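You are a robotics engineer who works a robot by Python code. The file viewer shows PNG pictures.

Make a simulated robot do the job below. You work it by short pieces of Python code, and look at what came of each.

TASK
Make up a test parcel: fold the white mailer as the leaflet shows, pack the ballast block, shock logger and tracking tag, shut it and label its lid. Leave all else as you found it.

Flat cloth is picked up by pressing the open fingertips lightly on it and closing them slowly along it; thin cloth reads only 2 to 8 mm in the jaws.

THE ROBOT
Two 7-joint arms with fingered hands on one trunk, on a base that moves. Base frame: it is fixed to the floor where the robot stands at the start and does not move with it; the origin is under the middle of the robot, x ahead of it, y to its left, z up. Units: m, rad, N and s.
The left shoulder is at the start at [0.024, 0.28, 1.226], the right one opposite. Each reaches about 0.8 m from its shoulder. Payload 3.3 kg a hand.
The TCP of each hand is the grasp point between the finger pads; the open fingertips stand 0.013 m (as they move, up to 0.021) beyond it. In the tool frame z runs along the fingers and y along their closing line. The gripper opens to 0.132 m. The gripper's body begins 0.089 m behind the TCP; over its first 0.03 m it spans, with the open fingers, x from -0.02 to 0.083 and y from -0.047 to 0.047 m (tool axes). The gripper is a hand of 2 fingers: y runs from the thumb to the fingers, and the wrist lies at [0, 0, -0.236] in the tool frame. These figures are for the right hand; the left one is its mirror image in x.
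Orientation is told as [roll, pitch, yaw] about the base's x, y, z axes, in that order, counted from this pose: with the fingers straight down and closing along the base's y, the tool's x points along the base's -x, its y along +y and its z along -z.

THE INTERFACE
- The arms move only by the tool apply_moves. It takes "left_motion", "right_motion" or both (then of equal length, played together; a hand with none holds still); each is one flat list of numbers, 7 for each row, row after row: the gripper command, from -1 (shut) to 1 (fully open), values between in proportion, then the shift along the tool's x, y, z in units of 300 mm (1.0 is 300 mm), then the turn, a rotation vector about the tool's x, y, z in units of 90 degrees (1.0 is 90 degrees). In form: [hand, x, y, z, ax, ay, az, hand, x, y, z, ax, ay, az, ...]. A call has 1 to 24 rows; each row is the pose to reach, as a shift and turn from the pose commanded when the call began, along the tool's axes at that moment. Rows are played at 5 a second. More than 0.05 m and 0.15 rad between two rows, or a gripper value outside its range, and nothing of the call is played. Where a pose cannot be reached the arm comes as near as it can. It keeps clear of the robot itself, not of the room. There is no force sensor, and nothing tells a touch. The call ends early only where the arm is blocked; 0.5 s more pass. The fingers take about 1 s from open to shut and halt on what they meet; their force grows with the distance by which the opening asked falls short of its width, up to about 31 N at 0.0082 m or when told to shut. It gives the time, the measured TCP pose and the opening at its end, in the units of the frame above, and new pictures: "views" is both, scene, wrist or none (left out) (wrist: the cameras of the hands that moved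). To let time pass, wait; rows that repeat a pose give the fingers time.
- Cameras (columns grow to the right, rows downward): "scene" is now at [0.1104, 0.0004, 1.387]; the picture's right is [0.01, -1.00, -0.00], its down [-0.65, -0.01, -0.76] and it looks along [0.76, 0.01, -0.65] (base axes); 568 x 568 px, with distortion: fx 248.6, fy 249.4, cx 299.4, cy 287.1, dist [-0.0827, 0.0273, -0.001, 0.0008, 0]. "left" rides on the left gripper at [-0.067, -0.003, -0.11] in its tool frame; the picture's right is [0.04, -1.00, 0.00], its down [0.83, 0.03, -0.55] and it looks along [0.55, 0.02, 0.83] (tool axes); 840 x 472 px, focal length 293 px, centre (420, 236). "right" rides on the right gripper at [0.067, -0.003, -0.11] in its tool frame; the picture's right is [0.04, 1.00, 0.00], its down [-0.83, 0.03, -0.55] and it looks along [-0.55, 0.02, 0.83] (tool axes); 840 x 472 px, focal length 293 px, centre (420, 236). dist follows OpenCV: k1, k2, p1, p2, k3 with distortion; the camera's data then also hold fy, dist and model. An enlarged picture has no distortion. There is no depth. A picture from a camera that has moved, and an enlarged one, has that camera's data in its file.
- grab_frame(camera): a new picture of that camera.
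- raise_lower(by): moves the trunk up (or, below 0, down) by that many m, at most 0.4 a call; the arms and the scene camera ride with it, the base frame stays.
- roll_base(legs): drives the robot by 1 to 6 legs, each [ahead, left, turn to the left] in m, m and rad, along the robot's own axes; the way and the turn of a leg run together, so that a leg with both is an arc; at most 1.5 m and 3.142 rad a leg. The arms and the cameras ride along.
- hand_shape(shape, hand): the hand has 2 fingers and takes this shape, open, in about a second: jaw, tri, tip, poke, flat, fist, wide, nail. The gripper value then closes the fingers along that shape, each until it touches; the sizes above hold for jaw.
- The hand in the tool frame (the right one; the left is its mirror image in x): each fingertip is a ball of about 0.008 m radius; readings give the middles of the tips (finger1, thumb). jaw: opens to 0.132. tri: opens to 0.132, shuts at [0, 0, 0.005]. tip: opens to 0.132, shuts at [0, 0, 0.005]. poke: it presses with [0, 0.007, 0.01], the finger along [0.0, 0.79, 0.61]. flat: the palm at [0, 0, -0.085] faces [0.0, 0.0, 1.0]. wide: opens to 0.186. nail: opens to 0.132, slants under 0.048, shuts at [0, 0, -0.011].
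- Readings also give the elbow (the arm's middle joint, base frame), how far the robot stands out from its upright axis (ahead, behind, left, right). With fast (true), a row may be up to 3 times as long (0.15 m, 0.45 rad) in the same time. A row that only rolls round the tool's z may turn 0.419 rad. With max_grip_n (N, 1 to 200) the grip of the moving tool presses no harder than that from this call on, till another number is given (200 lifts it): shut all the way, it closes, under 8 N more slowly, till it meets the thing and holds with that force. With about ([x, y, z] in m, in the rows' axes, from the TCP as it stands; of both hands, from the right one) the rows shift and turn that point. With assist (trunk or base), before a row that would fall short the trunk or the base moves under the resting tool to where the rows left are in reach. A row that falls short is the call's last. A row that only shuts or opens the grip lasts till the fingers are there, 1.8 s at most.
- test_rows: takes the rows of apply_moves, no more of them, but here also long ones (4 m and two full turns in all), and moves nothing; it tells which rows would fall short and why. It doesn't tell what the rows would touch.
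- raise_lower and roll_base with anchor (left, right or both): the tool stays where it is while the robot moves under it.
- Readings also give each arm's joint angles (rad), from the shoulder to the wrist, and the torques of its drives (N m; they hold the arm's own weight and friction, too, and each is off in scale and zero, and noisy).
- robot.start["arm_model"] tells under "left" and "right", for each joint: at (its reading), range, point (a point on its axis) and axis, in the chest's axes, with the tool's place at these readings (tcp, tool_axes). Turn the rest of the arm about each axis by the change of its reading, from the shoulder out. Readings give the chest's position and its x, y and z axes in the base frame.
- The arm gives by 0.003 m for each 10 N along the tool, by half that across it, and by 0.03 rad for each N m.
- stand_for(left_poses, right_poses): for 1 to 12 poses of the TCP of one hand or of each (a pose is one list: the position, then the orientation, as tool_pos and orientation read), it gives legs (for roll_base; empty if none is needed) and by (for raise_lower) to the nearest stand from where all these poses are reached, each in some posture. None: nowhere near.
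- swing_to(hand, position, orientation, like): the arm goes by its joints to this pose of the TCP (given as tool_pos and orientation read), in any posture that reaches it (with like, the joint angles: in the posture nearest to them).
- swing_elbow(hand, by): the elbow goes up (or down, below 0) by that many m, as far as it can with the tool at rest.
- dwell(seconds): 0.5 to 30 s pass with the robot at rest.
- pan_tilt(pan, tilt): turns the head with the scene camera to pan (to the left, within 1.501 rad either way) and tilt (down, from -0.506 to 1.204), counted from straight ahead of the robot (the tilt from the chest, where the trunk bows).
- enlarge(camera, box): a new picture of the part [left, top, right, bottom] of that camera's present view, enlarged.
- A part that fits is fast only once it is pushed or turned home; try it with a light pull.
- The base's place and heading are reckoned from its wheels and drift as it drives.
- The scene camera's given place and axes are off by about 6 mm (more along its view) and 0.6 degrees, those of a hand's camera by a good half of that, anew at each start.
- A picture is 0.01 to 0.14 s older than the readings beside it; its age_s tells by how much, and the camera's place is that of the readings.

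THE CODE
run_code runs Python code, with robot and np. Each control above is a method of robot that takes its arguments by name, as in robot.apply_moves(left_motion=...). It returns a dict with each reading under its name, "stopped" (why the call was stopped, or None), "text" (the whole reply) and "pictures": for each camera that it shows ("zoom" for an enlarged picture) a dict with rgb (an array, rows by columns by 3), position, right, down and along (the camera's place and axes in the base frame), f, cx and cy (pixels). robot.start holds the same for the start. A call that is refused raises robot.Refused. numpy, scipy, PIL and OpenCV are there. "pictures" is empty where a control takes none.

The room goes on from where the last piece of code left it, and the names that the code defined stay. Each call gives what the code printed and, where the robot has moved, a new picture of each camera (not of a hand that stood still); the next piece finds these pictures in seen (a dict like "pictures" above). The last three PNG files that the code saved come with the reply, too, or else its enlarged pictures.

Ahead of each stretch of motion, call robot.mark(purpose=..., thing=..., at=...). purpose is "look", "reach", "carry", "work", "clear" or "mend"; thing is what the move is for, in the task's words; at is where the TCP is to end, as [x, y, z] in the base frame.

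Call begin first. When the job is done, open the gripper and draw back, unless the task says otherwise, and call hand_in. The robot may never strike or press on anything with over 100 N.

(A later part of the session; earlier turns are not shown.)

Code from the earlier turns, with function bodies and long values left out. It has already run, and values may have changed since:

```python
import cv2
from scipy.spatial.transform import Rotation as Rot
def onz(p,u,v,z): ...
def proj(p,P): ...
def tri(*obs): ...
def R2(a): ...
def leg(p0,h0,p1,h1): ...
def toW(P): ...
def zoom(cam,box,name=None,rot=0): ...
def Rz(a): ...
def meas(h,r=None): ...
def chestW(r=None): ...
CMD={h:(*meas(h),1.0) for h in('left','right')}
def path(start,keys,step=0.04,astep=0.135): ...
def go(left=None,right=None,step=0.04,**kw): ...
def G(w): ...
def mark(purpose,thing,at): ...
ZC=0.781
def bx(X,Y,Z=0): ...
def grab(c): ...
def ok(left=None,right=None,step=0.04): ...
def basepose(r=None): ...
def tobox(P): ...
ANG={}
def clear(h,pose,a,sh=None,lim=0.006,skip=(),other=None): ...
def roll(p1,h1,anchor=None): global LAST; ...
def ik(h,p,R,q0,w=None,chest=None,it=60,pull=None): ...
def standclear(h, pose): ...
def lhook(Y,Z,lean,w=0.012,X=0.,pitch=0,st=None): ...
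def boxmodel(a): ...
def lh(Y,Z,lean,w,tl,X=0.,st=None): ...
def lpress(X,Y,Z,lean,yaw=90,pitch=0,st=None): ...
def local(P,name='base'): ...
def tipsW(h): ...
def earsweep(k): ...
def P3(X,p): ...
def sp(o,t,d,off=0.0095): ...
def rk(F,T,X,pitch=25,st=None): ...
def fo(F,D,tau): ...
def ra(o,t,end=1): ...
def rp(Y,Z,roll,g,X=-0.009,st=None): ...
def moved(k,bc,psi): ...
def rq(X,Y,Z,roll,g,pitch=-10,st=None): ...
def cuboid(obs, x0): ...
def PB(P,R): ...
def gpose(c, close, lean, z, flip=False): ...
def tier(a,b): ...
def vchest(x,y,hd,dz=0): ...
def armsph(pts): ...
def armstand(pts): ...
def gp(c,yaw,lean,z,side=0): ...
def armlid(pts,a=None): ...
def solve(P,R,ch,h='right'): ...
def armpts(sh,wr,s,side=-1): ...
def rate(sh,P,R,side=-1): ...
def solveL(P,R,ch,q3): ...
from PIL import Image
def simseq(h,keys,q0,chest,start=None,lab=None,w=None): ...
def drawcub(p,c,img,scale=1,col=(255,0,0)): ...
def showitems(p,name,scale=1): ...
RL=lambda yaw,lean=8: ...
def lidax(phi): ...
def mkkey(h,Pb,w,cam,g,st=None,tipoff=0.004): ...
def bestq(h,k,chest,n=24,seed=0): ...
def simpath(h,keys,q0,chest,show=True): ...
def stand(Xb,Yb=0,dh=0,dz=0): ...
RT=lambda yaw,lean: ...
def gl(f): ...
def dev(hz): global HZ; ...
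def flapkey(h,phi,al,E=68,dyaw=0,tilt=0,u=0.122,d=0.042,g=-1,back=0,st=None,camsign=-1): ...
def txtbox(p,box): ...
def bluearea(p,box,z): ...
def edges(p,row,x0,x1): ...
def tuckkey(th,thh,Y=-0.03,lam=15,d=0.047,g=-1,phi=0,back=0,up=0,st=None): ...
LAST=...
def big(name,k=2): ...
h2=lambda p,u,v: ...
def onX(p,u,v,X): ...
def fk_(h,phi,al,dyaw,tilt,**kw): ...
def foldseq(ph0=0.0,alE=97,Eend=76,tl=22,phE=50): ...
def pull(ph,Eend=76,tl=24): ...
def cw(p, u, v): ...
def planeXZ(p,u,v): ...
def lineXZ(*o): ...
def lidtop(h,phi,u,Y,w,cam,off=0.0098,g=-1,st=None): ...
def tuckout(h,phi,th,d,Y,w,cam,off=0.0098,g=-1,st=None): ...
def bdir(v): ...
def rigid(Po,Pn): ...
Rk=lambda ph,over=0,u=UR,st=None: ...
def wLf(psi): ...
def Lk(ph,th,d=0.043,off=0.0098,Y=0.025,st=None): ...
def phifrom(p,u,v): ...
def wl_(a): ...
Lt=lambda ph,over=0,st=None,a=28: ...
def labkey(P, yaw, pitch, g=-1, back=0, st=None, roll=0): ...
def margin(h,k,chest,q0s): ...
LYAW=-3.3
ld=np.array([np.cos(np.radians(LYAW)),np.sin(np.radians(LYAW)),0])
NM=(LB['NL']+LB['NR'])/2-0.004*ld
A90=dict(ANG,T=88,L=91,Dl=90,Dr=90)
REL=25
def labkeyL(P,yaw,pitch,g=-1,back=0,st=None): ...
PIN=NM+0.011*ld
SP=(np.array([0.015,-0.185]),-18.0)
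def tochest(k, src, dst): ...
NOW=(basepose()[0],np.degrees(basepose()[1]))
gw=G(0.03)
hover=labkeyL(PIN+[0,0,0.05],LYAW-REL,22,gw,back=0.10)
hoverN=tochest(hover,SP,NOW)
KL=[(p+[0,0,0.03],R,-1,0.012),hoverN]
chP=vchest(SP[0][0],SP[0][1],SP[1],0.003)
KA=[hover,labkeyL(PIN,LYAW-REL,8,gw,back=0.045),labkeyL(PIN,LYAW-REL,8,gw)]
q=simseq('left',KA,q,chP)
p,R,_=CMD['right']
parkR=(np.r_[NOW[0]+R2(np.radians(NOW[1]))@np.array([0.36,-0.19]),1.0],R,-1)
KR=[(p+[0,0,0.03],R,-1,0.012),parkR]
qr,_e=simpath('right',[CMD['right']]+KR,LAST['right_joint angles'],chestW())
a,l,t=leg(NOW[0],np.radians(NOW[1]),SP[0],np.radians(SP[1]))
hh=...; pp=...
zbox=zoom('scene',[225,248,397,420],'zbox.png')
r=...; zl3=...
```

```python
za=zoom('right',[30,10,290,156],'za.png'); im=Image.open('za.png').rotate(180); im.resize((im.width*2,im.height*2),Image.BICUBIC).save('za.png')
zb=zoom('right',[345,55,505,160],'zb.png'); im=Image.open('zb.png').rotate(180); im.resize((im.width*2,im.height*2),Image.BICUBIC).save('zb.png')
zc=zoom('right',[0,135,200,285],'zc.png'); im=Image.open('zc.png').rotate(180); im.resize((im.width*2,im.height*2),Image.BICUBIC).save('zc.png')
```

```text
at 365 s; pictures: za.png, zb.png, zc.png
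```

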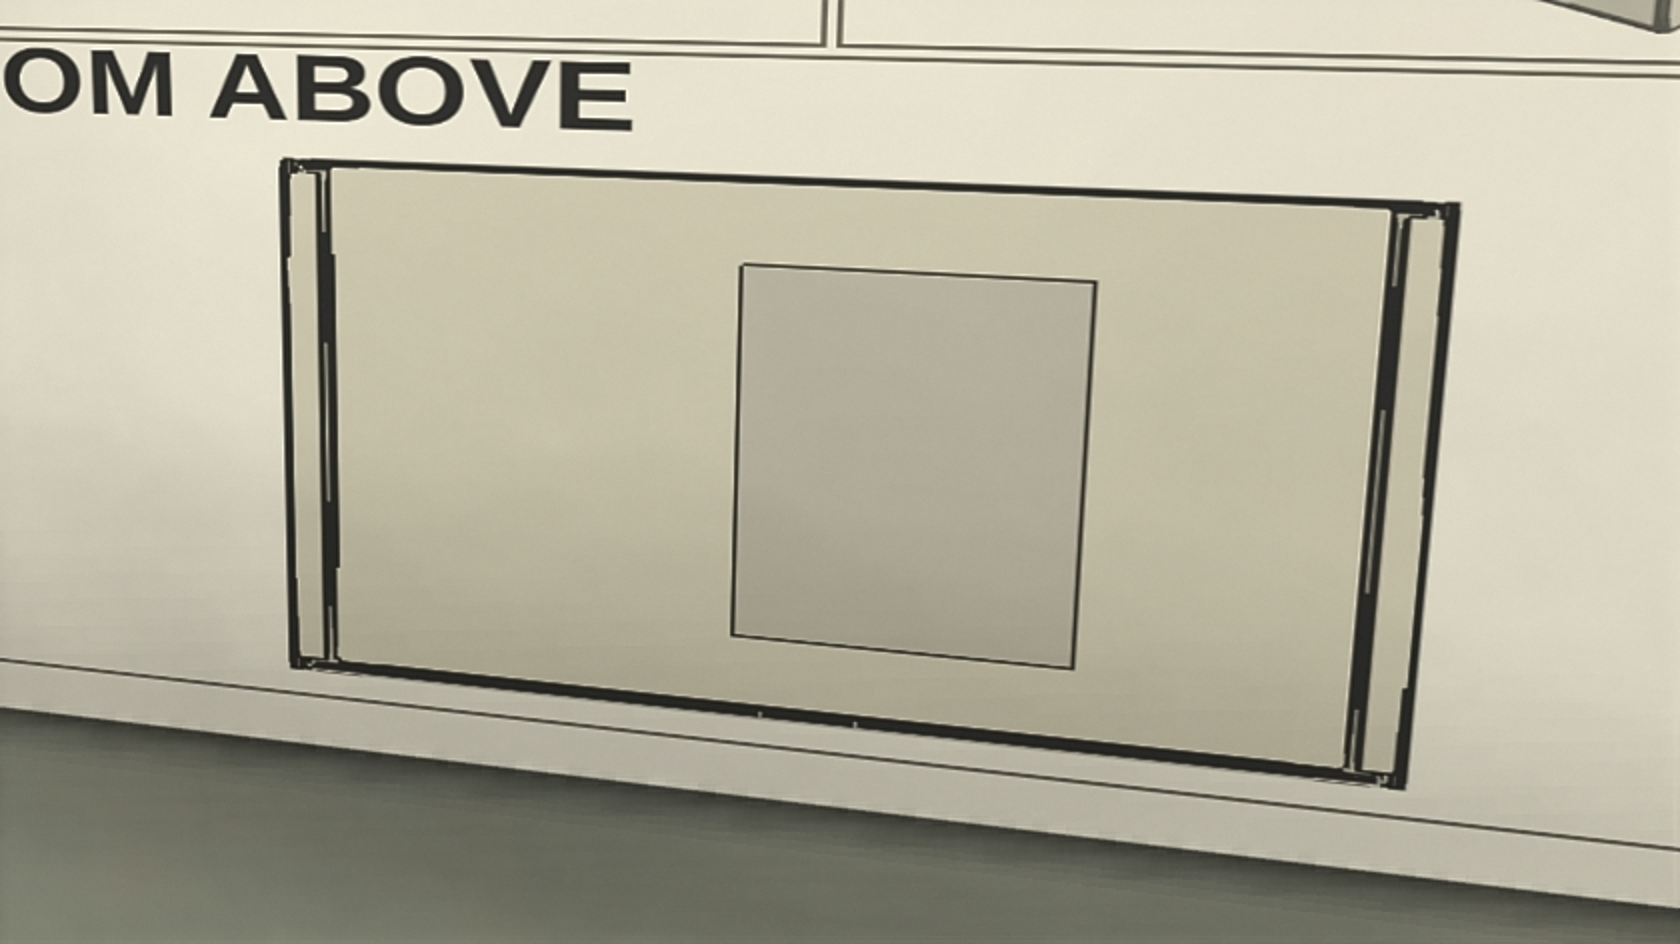

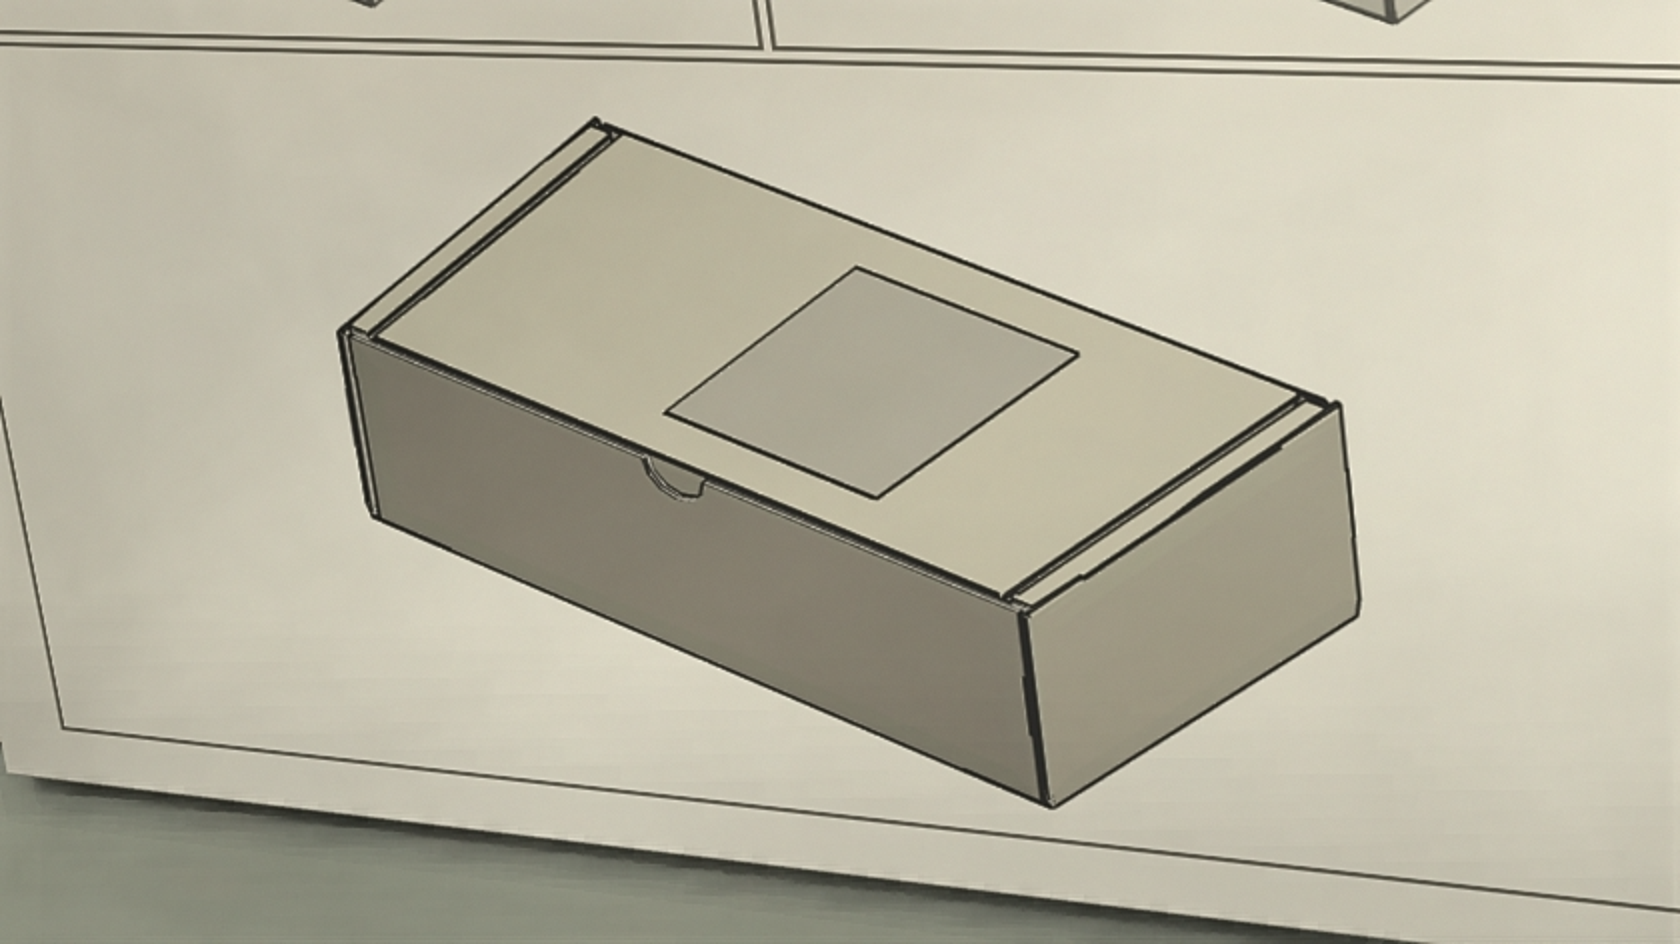

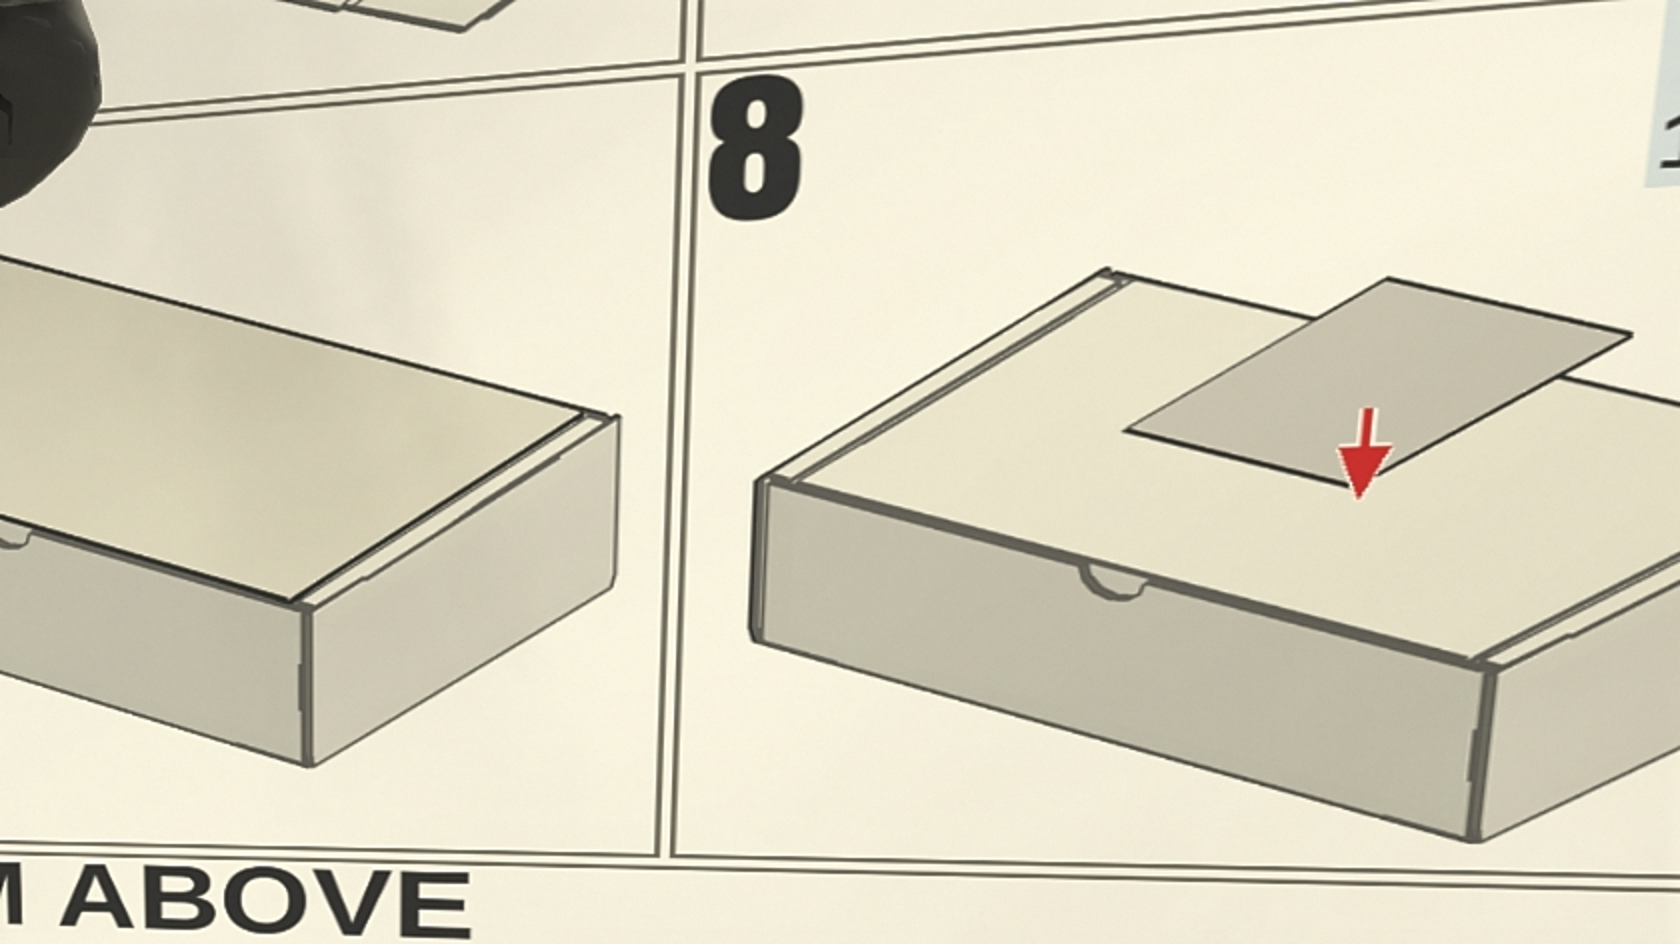

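```python
src=np.float32([(329,163),(1393,204),(1348,769),(336,661)])
dst=np.float32([(0.0805,0.115),(0.0805,-0.115),(-0.0805,-0.115),(-0.0805,0.115)])
Hh=cv2.getPerspectiveTransform(src,dst)
Lc=cv2.perspectiveTransform(np.float32([[(741,264),(1097,282),(1074,669),(732,635)]]),Hh)[0]; print(Lc.round(4),Lc.mean(0).round(4))
print('outer',cv2.perspectiveTransform(np.float32([[(281,158),(1461,203),(1406,790),(291,667)]]),Hh)[0].round(4))
# real lid in the last clear picture
LC=np.array([tobox(onz(*h2(zbox,u,v),ZC+0.075)) for u,v in((249,263),(816,293),(840,653),(167,606))]); print(LC.round(4),LC.mean(0).round(4))
wl=grab('left')
pr=np.array([proj(zl3,t)*2+0.5 for t in tipsW('left')]); print('tips',pr.round(0))
zd4=zoom('scene',[235,222,295,282],'zd4.png'); big('zd4.png')
for z in(0.848,0.852,0.856):
    Q=[onz(*h2(zl3,u+40,v+15),z) for u,v in((252,152),(459,570),(699,150))]; print(z,np.round(Q,4).tolist(),np.linalg.norm(Q[0]-Q[1]).round(4),np.linalg.norm(Q[2]-Q[1]).round(4))
```

```text
[[ 0.0554  0.018 ]
 [ 0.0553 -0.0581]
 [-0.0589 -0.0576]
 [-0.0587  0.0181]] [-0.0017 -0.0199]
outer [[ 0.0815  0.127 ]
 [ 0.0815 -0.1277]
 [-0.0849 -0.1267]
 [-0.0842  0.1268]]
[[ 0.0773  0.1142  0.075 ]
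 [ 0.081  -0.1182  0.075 ]
 [-0.0833 -0.1177  0.075 ]
 [-0.0855  0.1105  0.075 ]] [-0.0026 -0.0028  0.075 ]
tips [[471. 744.]
 [989. 731.]]
0.848 [[0.6961, -0.2526, 0.848], [0.6929, -0.3382, 0.848], [0.8223, -0.3515, 0.848]] 0.0857 0.1301
0.852 [[0.692, -0.2491, 0.852], [0.6889, -0.3323, 0.852], [0.8146, -0.3452, 0.852]] 0.0832 0.1263
0.856 [[0.6878, -0.2457, 0.856], [0.6849, -0.3264, 0.856], [0.8068, -0.3389, 0.856]] 0.0807 0.1226
at 365 s; pictures: zd4.png
```

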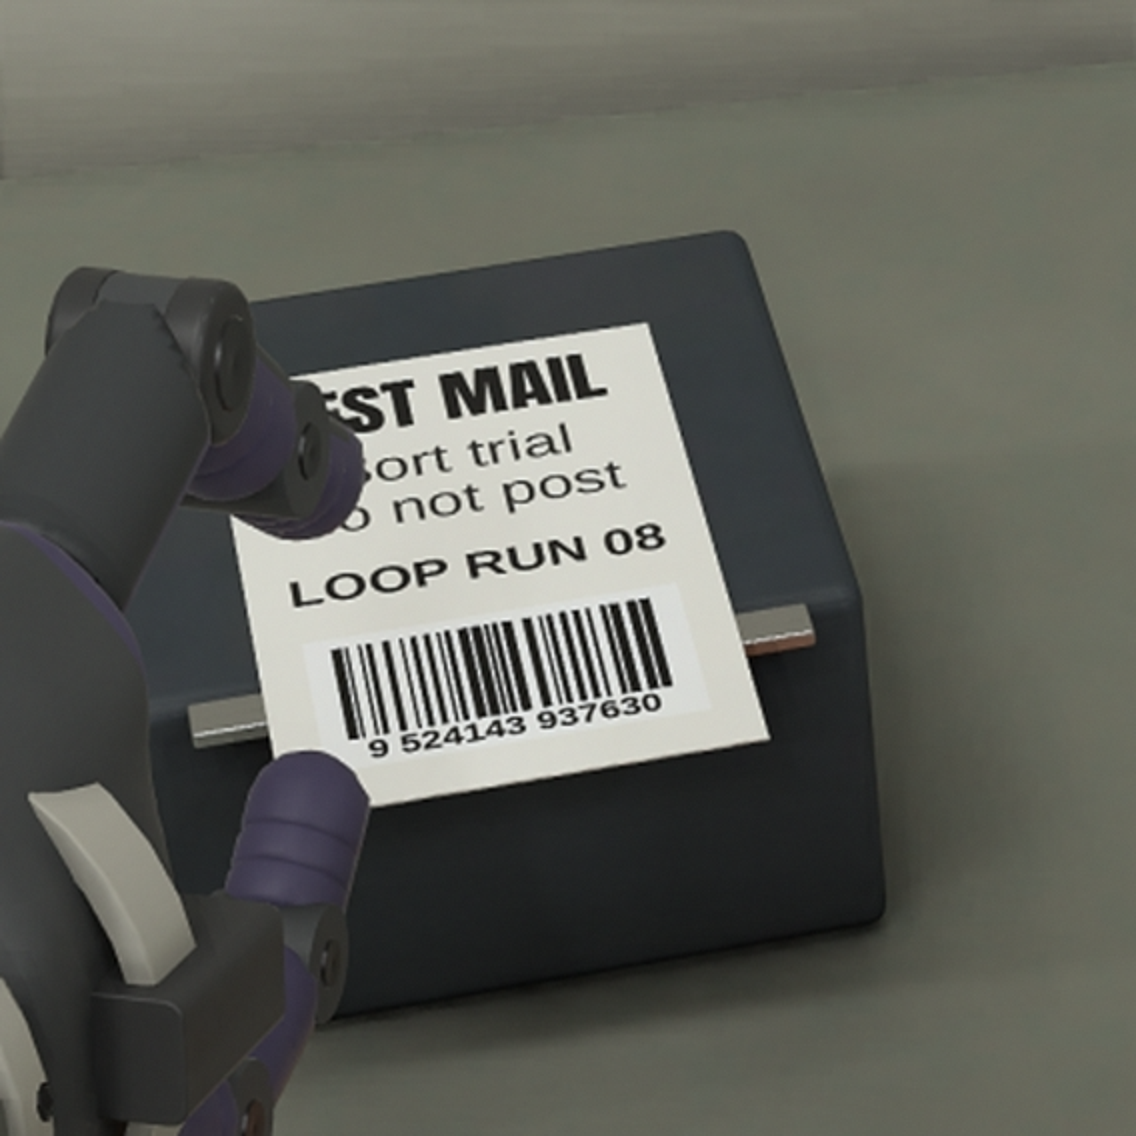

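```python
from scipy.optimize import least_squares
LW,LH=0.0762,0.1143
def labcorners(x):
    R=Rot.from_euler('ZYX',x[3:6],degrees=True).as_matrix()
    return x[:3]+np.array([[0,LW/2,0],[0,-LW/2,0],[LH,-LW/2,0],[LH,LW/2,0]])@R.T   # NL,NR,FR,FL
def fitlabel(obs,x0,free=(0,1,2,3)):
    x0=np.array(x0,float)
    def f(y):
        x=x0.copy(); x[list(free)]=y; Cn=labcorners(x)
        return np.concatenate([(proj(p,Cn[i])-np.array([u,v]))/p['f']*293 for p,i,u,v in obs])
    s_=least_squares(f,x0[list(free)]); x=x0.copy(); x[list(free)]=s_.x
    return x,np.abs(s_.fun).max().round(2)
o=[(zl3,0,(252+6)/2,(152+27)/2),(zl3,1,(459+6)/2,(570+27)/2),(zl3,2,(699+6)/2,(150+27)/2),(wl,3,394.5+1.2,26+5)]
print(fitlabel(o,[0.69,-0.29,0.853,-3,0,0]))
o0=[(zl3,0,252/2,152/2),(zl3,1,459/2,570/2),(zl3,2,699/2,150/2),(wl,3,394.5,26)]
print(fitlabel(o0,[0.69,-0.29,0.853,-3,0,0]))
print(tri(h2(zl3,459+6,570+27),h2(zd4,771,739)),tri(h2(zl3,699+6,150+27),h2(zd4,648,322)))
print(tri(h2(zl3,459,570),h2(zd4,771,739)),tri(h2(zl3,699,150),h2(zd4,648,322)))
print([proj(zd4,t)*2 for t in tipsW('left')])
```

```text
(array([ 0.6785, -0.2804,  0.8566, -4.6756,  0.    ,  0.    ]), np.float64(0.64))
(array([ 0.6826, -0.2795,  0.8543, -4.0787,  0.    ,  0.    ]), np.float64(0.65))
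(array([ 0.6751, -0.3167,  0.8579]), [0.0002, 0.0002]) (array([ 0.7829, -0.3217,  0.8621]), [0.0014, 0.0014])
(array([ 0.6807, -0.3177,  0.8535]), [0.0001, 0.0001]) (array([ 0.7914, -0.3229,  0.8569]), [0.0007, 0.0007])
[array([299.2977, 802.5879]), array([303.374 , 473.7839])]
at 365 s; pictures: none, as the robot has not moved
```

```python
LYAW=-4.3; ld=np.array([np.cos(np.radians(LYAW)),np.sin(np.radians(LYAW)),0]); ll=np.array([-ld[1],ld[0],0])
NM=np.array([0.680,-0.280,0.8555]); PIN=NM+0.012*ld
KA=[labkeyL(PIN+[0,0,0.008],LYAW-REL,12,gw,back=0.06,st=0.035),labkeyL(PIN,LYAW-REL,8,gw,back=0.03,st=0.02)]
simpath('left',[CMD['left']]+KA,LAST['left_joint angles'],chestW())
print([c for c in (clear('left',r_,ANG,lim=0.02) for r_ in path(CMD['left'],KA)) if c])
if ok(left=KA+[labkeyL(PIN,LYAW-REL,8,gw)]):
    mark('reach','label',PIN)
    r=go(left=KA); print(tipsW('left'),toW(LAST['left_elbow']))
    wl=grab('left'); zl3=zoom('left',[260,40,580,260],'zl3.png'); big('zl3.png')
    zd4=zoom('scene',[235,222,295,282],'zd4.png'); big('zd4.png')
```

```text
0 err 0.000 q [ 1.73  0.35 -2.22  1.77 -0.24 -1.04 -0.79] reach 0.398 elb [0.29 0.36 0.03] j5 [ 0.36  0.21 -0.08] wr [ 0.37  0.16 -0.13]
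  1 err 0.000 q [ 1.3   0.34 -2.22  1.4   0.65 -0.89 -1.57] reach 0.457 elb [ 0.28  0.36 -0.09] j5 [ 0.36  0.23 -0.23] wr [ 0.39  0.17 -0.24]
  2 err 0.000 q [ 1.2   0.23 -2.22  1.09  0.67 -0.77 -1.5 ] reach 0.497 elb [ 0.28  0.32 -0.12] j5 [ 0.38  0.22 -0.26] wr [ 0.42  0.16 -0.27]
[]
left pos [ 0.6641 -0.2618  0.8603] err [1.5 2.6 0.1] rot [-0.2 -0.   0.2] w 0.0295 q [ 1.34  0.16 -2.49  1.14  0.62 -0.92 -1.22] tau [14.7 -0.   3.2 -2.8  1.4 -0.4 -0.4]
right pos [ 0.3032 -0.4734  0.9997] err [ 1.4  0.9 -0.2] rot [ 0.   0.1 -0.1] w 0.0 q [ 2.25  0.81 -1.95  2.22 -1.01  0.28  1.16] tau [ 8.6 -3.5  4.6 -1.8  0.6 -0.2 -0.4]
t 366.2  
[array([ 0.6658, -0.2621,  0.8376]), array([ 0.6715, -0.2663,  0.8823])] [0.3918 0.0277 1.0817]
at 366 s; pictures: scene, left, zl3.png, zd4.png
```

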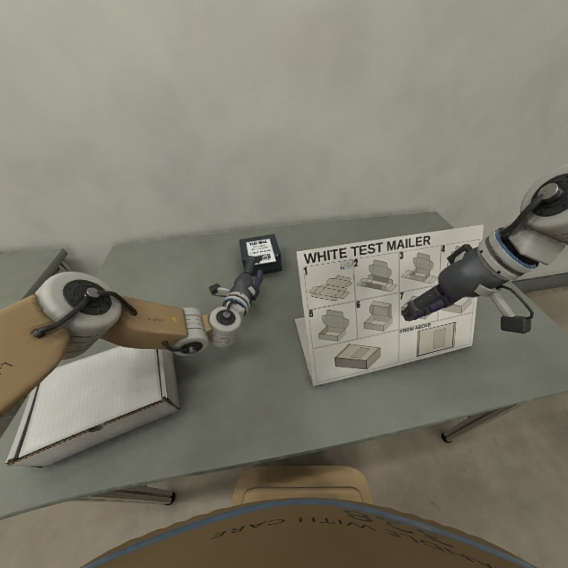

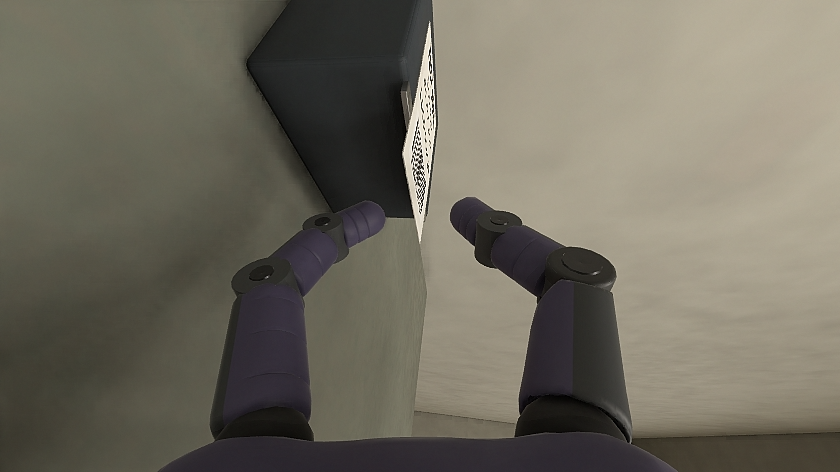

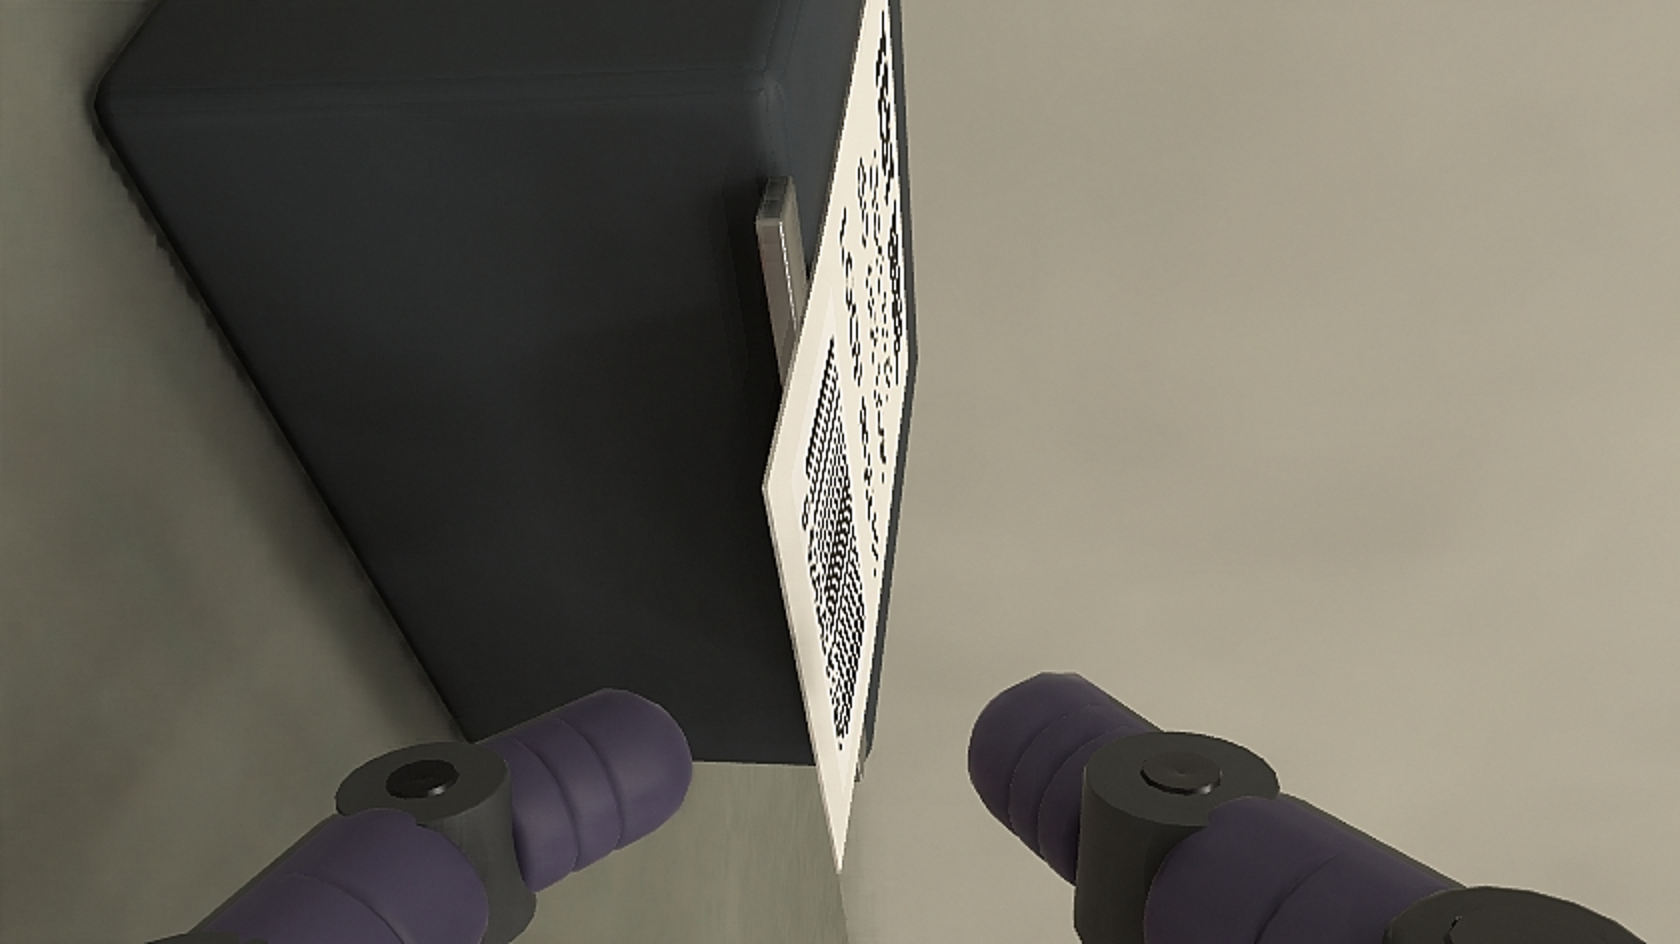

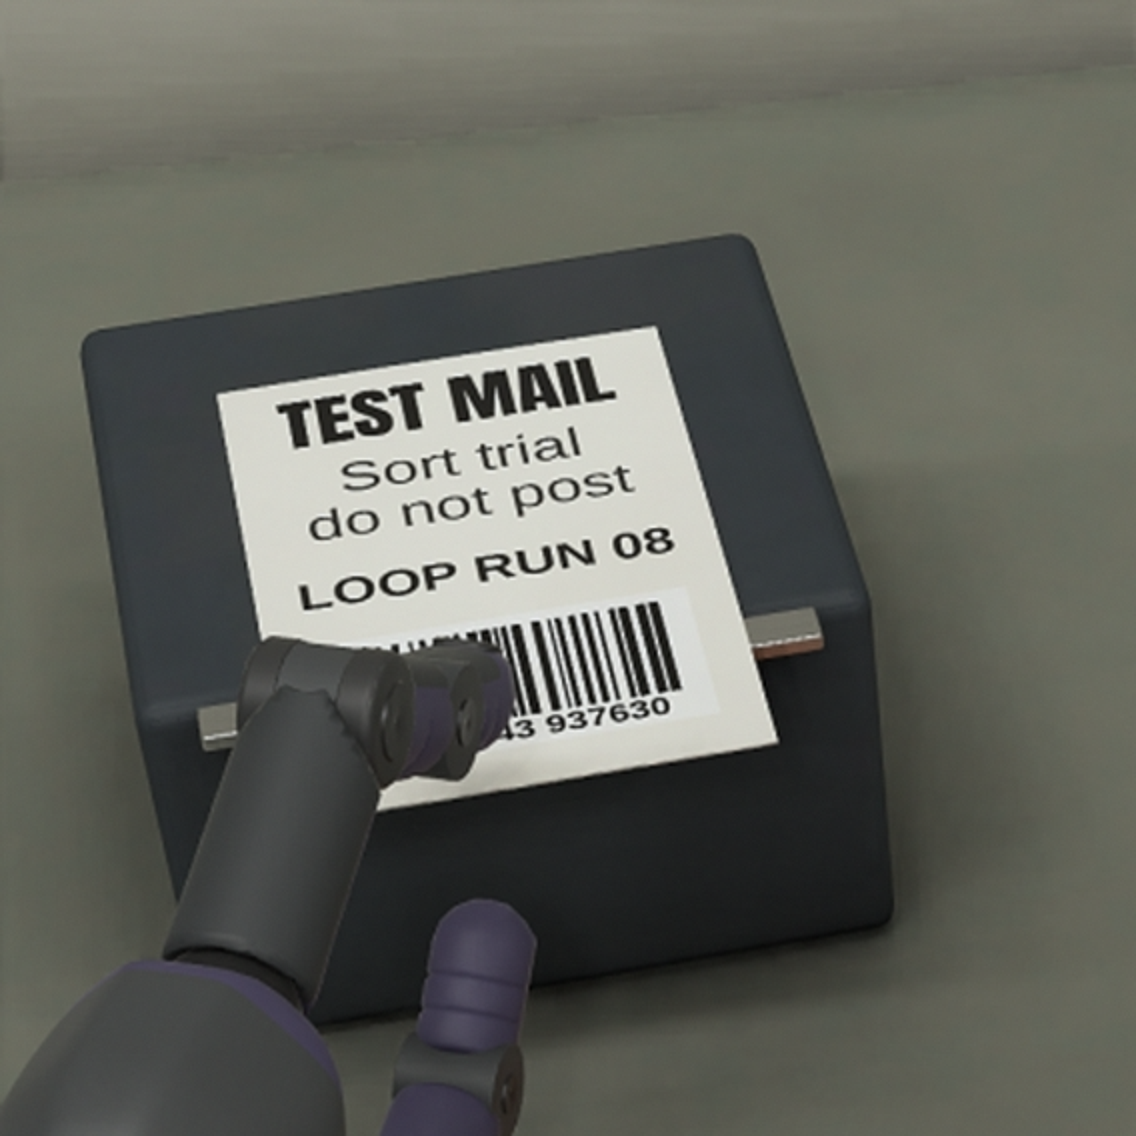

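```python
pm,Rm=meas('left')
print('tips pred',np.array([proj(zl3,t)*2+0.5 for t in tipsW('left')]).round(0),zl3['f']*2/293, 'cam now vs LAST',(wl['position']-(pm+Rm@np.array([-0.067,-0.003,-0.11]))).round(4))
k_=zl3['f']*2/293
for du,dv in((0,0),(1.2,5)):
    o=[(zl3,0,(765+du*k_)/2,(488+dv*k_)/2),(zl3,1,(840+du*k_)/2,(872+dv*k_)/2),(zl3,2,(907+du*k_)/2,(352+dv*k_)/2),(wl,3,430+du,20+dv)]
    print(fitlabel(o,[0.68,-0.28,0.855,-4,0,0]))
tp=np.array([proj(zd4,t)*2 for t in tipsW('left')]); print('scene tips',tp.round(0))
off=np.array([483,950])-tp[0]; print(off)
for z in(0.853,0.856): print([onz(*h2(zd4,u-off[0],v-off[1]),z).round(4) for u,v in((778,742),(380,812),(656,325),(217,393))])
```

```text
tips pred [[ 629.  770.]
 [1053.  759.]] 4.296928327645051 cam now vs LAST [-0.0008  0.001   0.0003]
(array([ 0.6837, -0.2793,  0.8534, -3.2216,  0.    ,  0.    ]), np.float64(1.32))
(array([ 0.6805, -0.2793,  0.8544, -3.9863,  0.    ,  0.    ]), np.float64(1.17))
scene tips [[463. 948.]
 [448. 699.]]
[20.2815  2.2176]
[array([ 0.683 , -0.3147,  0.853 ]), array([ 0.6851, -0.2513,  0.853 ]), array([ 0.8002, -0.3206,  0.853 ]), array([ 0.8031, -0.2437,  0.853 ])]
[array([ 0.6795, -0.3141,  0.856 ]), array([ 0.6815, -0.2511,  0.856 ]), array([ 0.7959, -0.3199,  0.856 ]), array([ 0.7988, -0.2436,  0.856 ])]
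at 366 s; pictures: none, as the robot has not moved
```

```python
LYAW=-3.7; ld=np.array([np.cos(np.radians(LYAW)),np.sin(np.radians(LYAW)),0]); ll=np.array([-ld[1],ld[0],0])
NM=np.array([0.6815,-0.2785,0.854]); PIN=NM+0.011*ld
err=np.array([0.001,0.003,0.0])
kp=labkeyL(PIN-err,LYAW-REL,6,G(0.02),st=0.012)
mark('reach','label',PIN)
r=go(left=[kp]); t_=np.mean(tipsW('left'),0); print(t_,((t_-NM)@ld).round(4),((t_-NM)@ll).round(4))
zl3=zoom('left',[320,100,520,260],'zl3.png'); big('zl3.png')
```

```text
left pos [ 0.6895 -0.2784  0.8541] err [ 1.5  1.9 -0.3] rot [-0.3  0.1  0.2] w 0.0198 q [ 1.21  0.09 -2.36  0.84  0.57 -0.75 -1.24] tau [14.2 -0.2  3.  -3.3  1.4 -0.3 -0.3]
right pos [ 0.3032 -0.4733  0.9998] err [ 1.4  1.  -0.1] rot [ 0.   0.1 -0.1] w 0.0 q [ 2.25  0.81 -1.95  2.22 -1.01  0.28  1.16] tau [ 8.8 -2.8  4.9 -1.7  0.6 -0.2 -0.4]
t 367.4  
[ 0.6937 -0.2807  0.8542] 0.0123 -0.0014
at 367 s; pictures: scene, left, zl3.png
```

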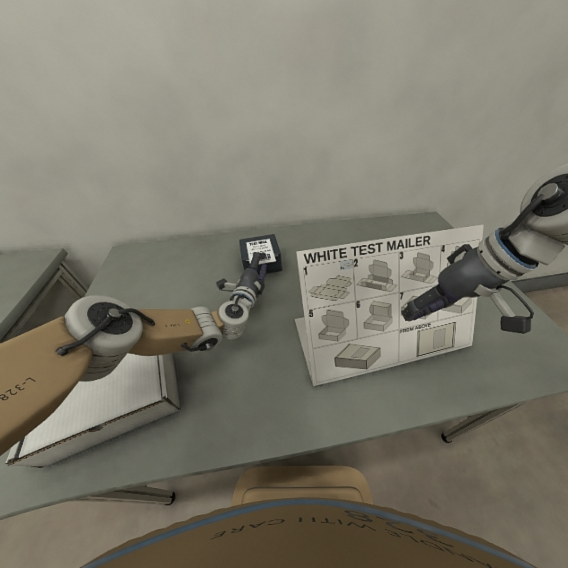

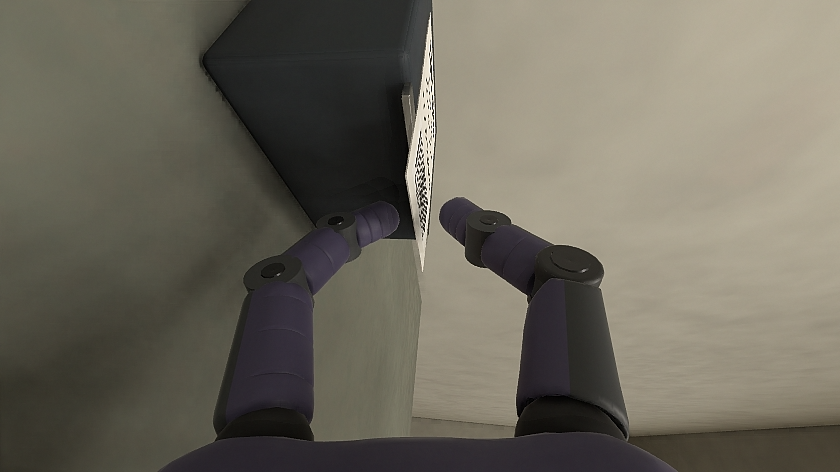

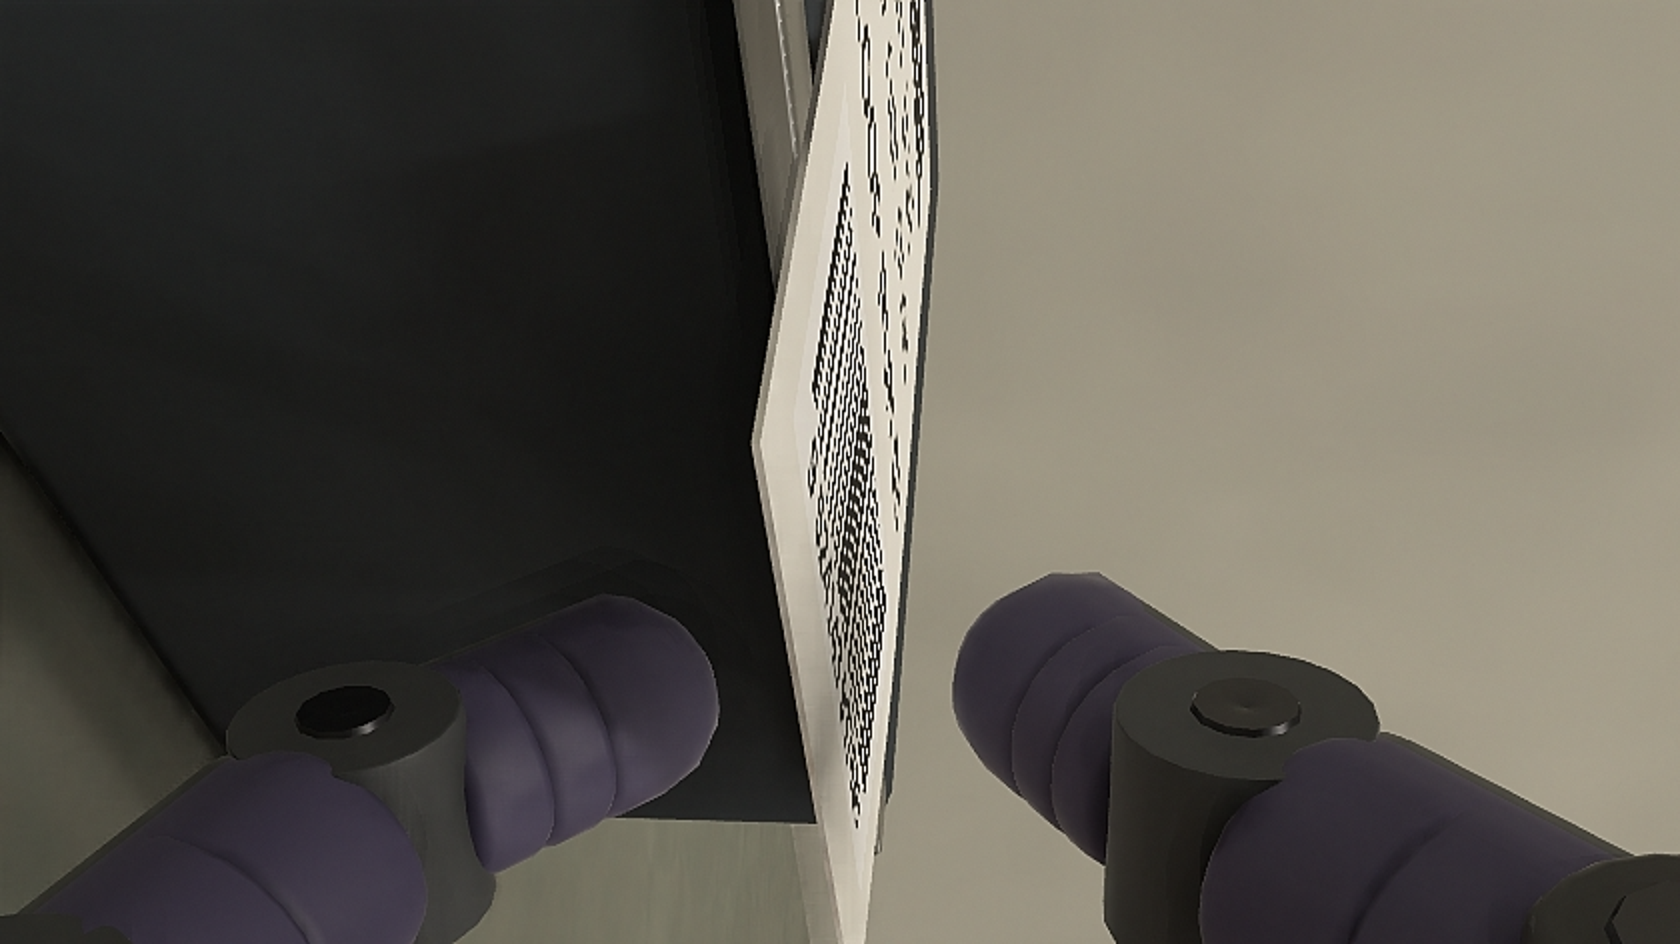

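```python
p,R,_=CMD['left']
r=go(left=[(p,R,-1)],max_grip_n=12); print(tipsW('left'))
zl3=zoom('left',[320,100,520,260],'zl3.png')
zd4=zoom('scene',[235,222,295,282],'zd4.png')
```

```text
left pos [ 0.6901 -0.2794  0.8556] err [2.1 0.9 1.2] rot [-0.3  0.1  0.2] w 0.0 q [ 1.21  0.09 -2.35  0.84  0.57 -0.76 -1.23] tau [13.6 -0.5  2.8 -2.8  1.2 -0.1 -0.4]
right pos [ 0.3033 -0.4735  0.9996] err [ 1.5  0.7 -0.3] rot [ 0.   0.1 -0.1] w 0.0 q [ 2.25  0.81 -1.95  2.22 -1.01  0.28  1.16] tau [ 9.2 -2.6  4.8 -1.6  0.6 -0.2 -0.3]
t 368.7  
[array([ 0.6933, -0.2811,  0.8502]), array([ 0.6948, -0.2821,  0.8621])]
at 369 s; pictures: scene, left, zl3.png, zd4.png
```

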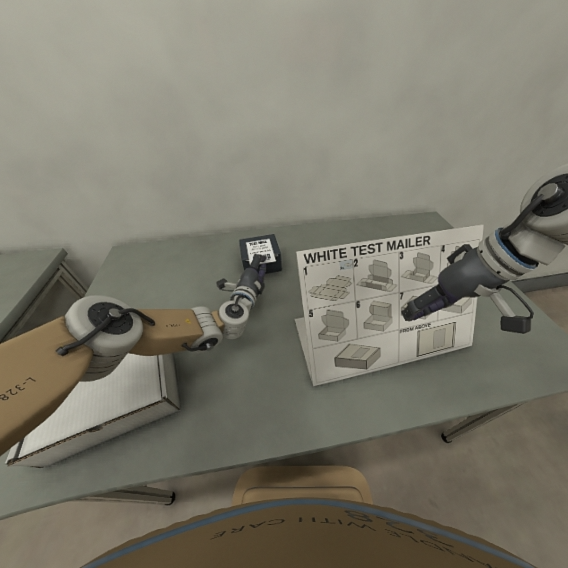

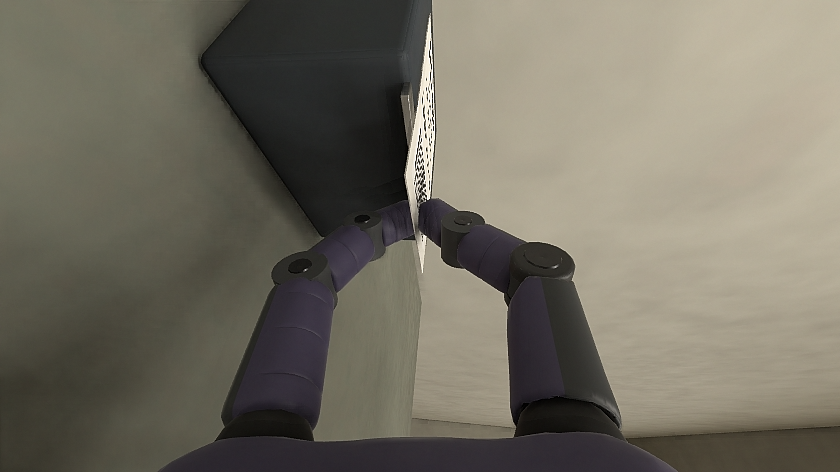

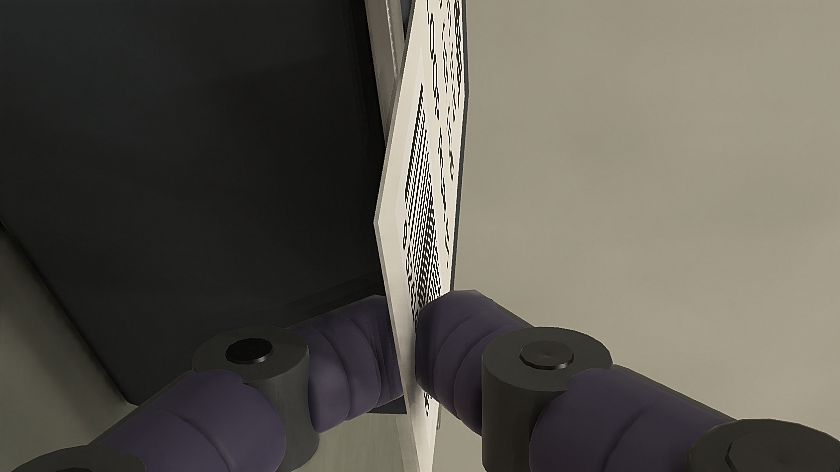

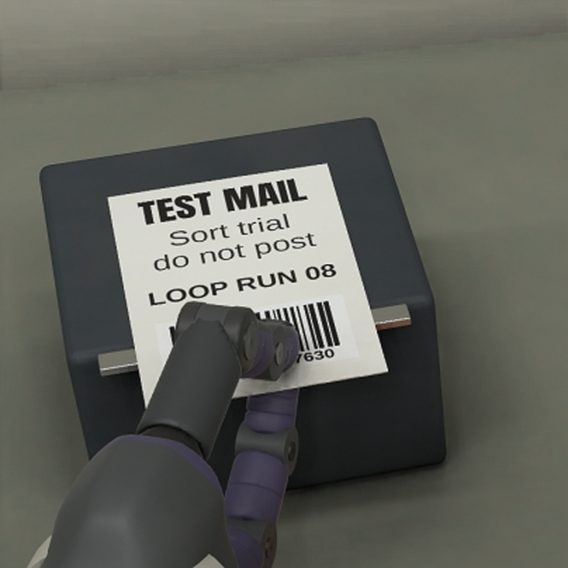

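```python
P0=p+0.004*R[:,2]
K=[labkeyL(P0-0.004*ld+[0,0,0.002],LYAW-REL,5.5,st=0.002),labkeyL(P0-0.014*ld+[0,0,0.007],LYAW-REL,5,st=0.004),labkeyL(P0-0.035*ld+[0,0,0.022],LYAW-REL,5,st=0.009)]
mark('carry','label',bx(-0.047,-0.022,0.11))
r=go(left=K); print(tipsW('left'))
zl3=zoom('left',[260,0,580,280],'zl3.png')
zd4=zoom('scene',[230,222,300,292],'zd4.png'); big('zd4.png')
```

```text
left pos [ 0.6538 -0.276   0.8761] err [ 0.7  2.  -0.2] rot [-0.3  0.2  0.3] w 0.0 q [ 1.19  0.2  -2.21  1.13  0.78 -0.83 -1.62] tau [13.7 -0.2  3.8 -1.7  1.5  0.  -0.4]
right pos [ 0.3031 -0.4734  0.9998] err [ 1.3  0.9 -0.1] rot [ 0.   0.1 -0.1] w 0.0 q [ 2.25  0.81 -1.95  2.22 -1.01  0.28  1.16] tau [ 8.5 -3.4  4.7 -1.9  0.6 -0.2 -0.3]
t 371.0  
[array([ 0.6582, -0.2779,  0.8707]), array([ 0.6571, -0.2791,  0.8815])]
at 371 s; pictures: scene, left, zl3.png, zd4.png
```

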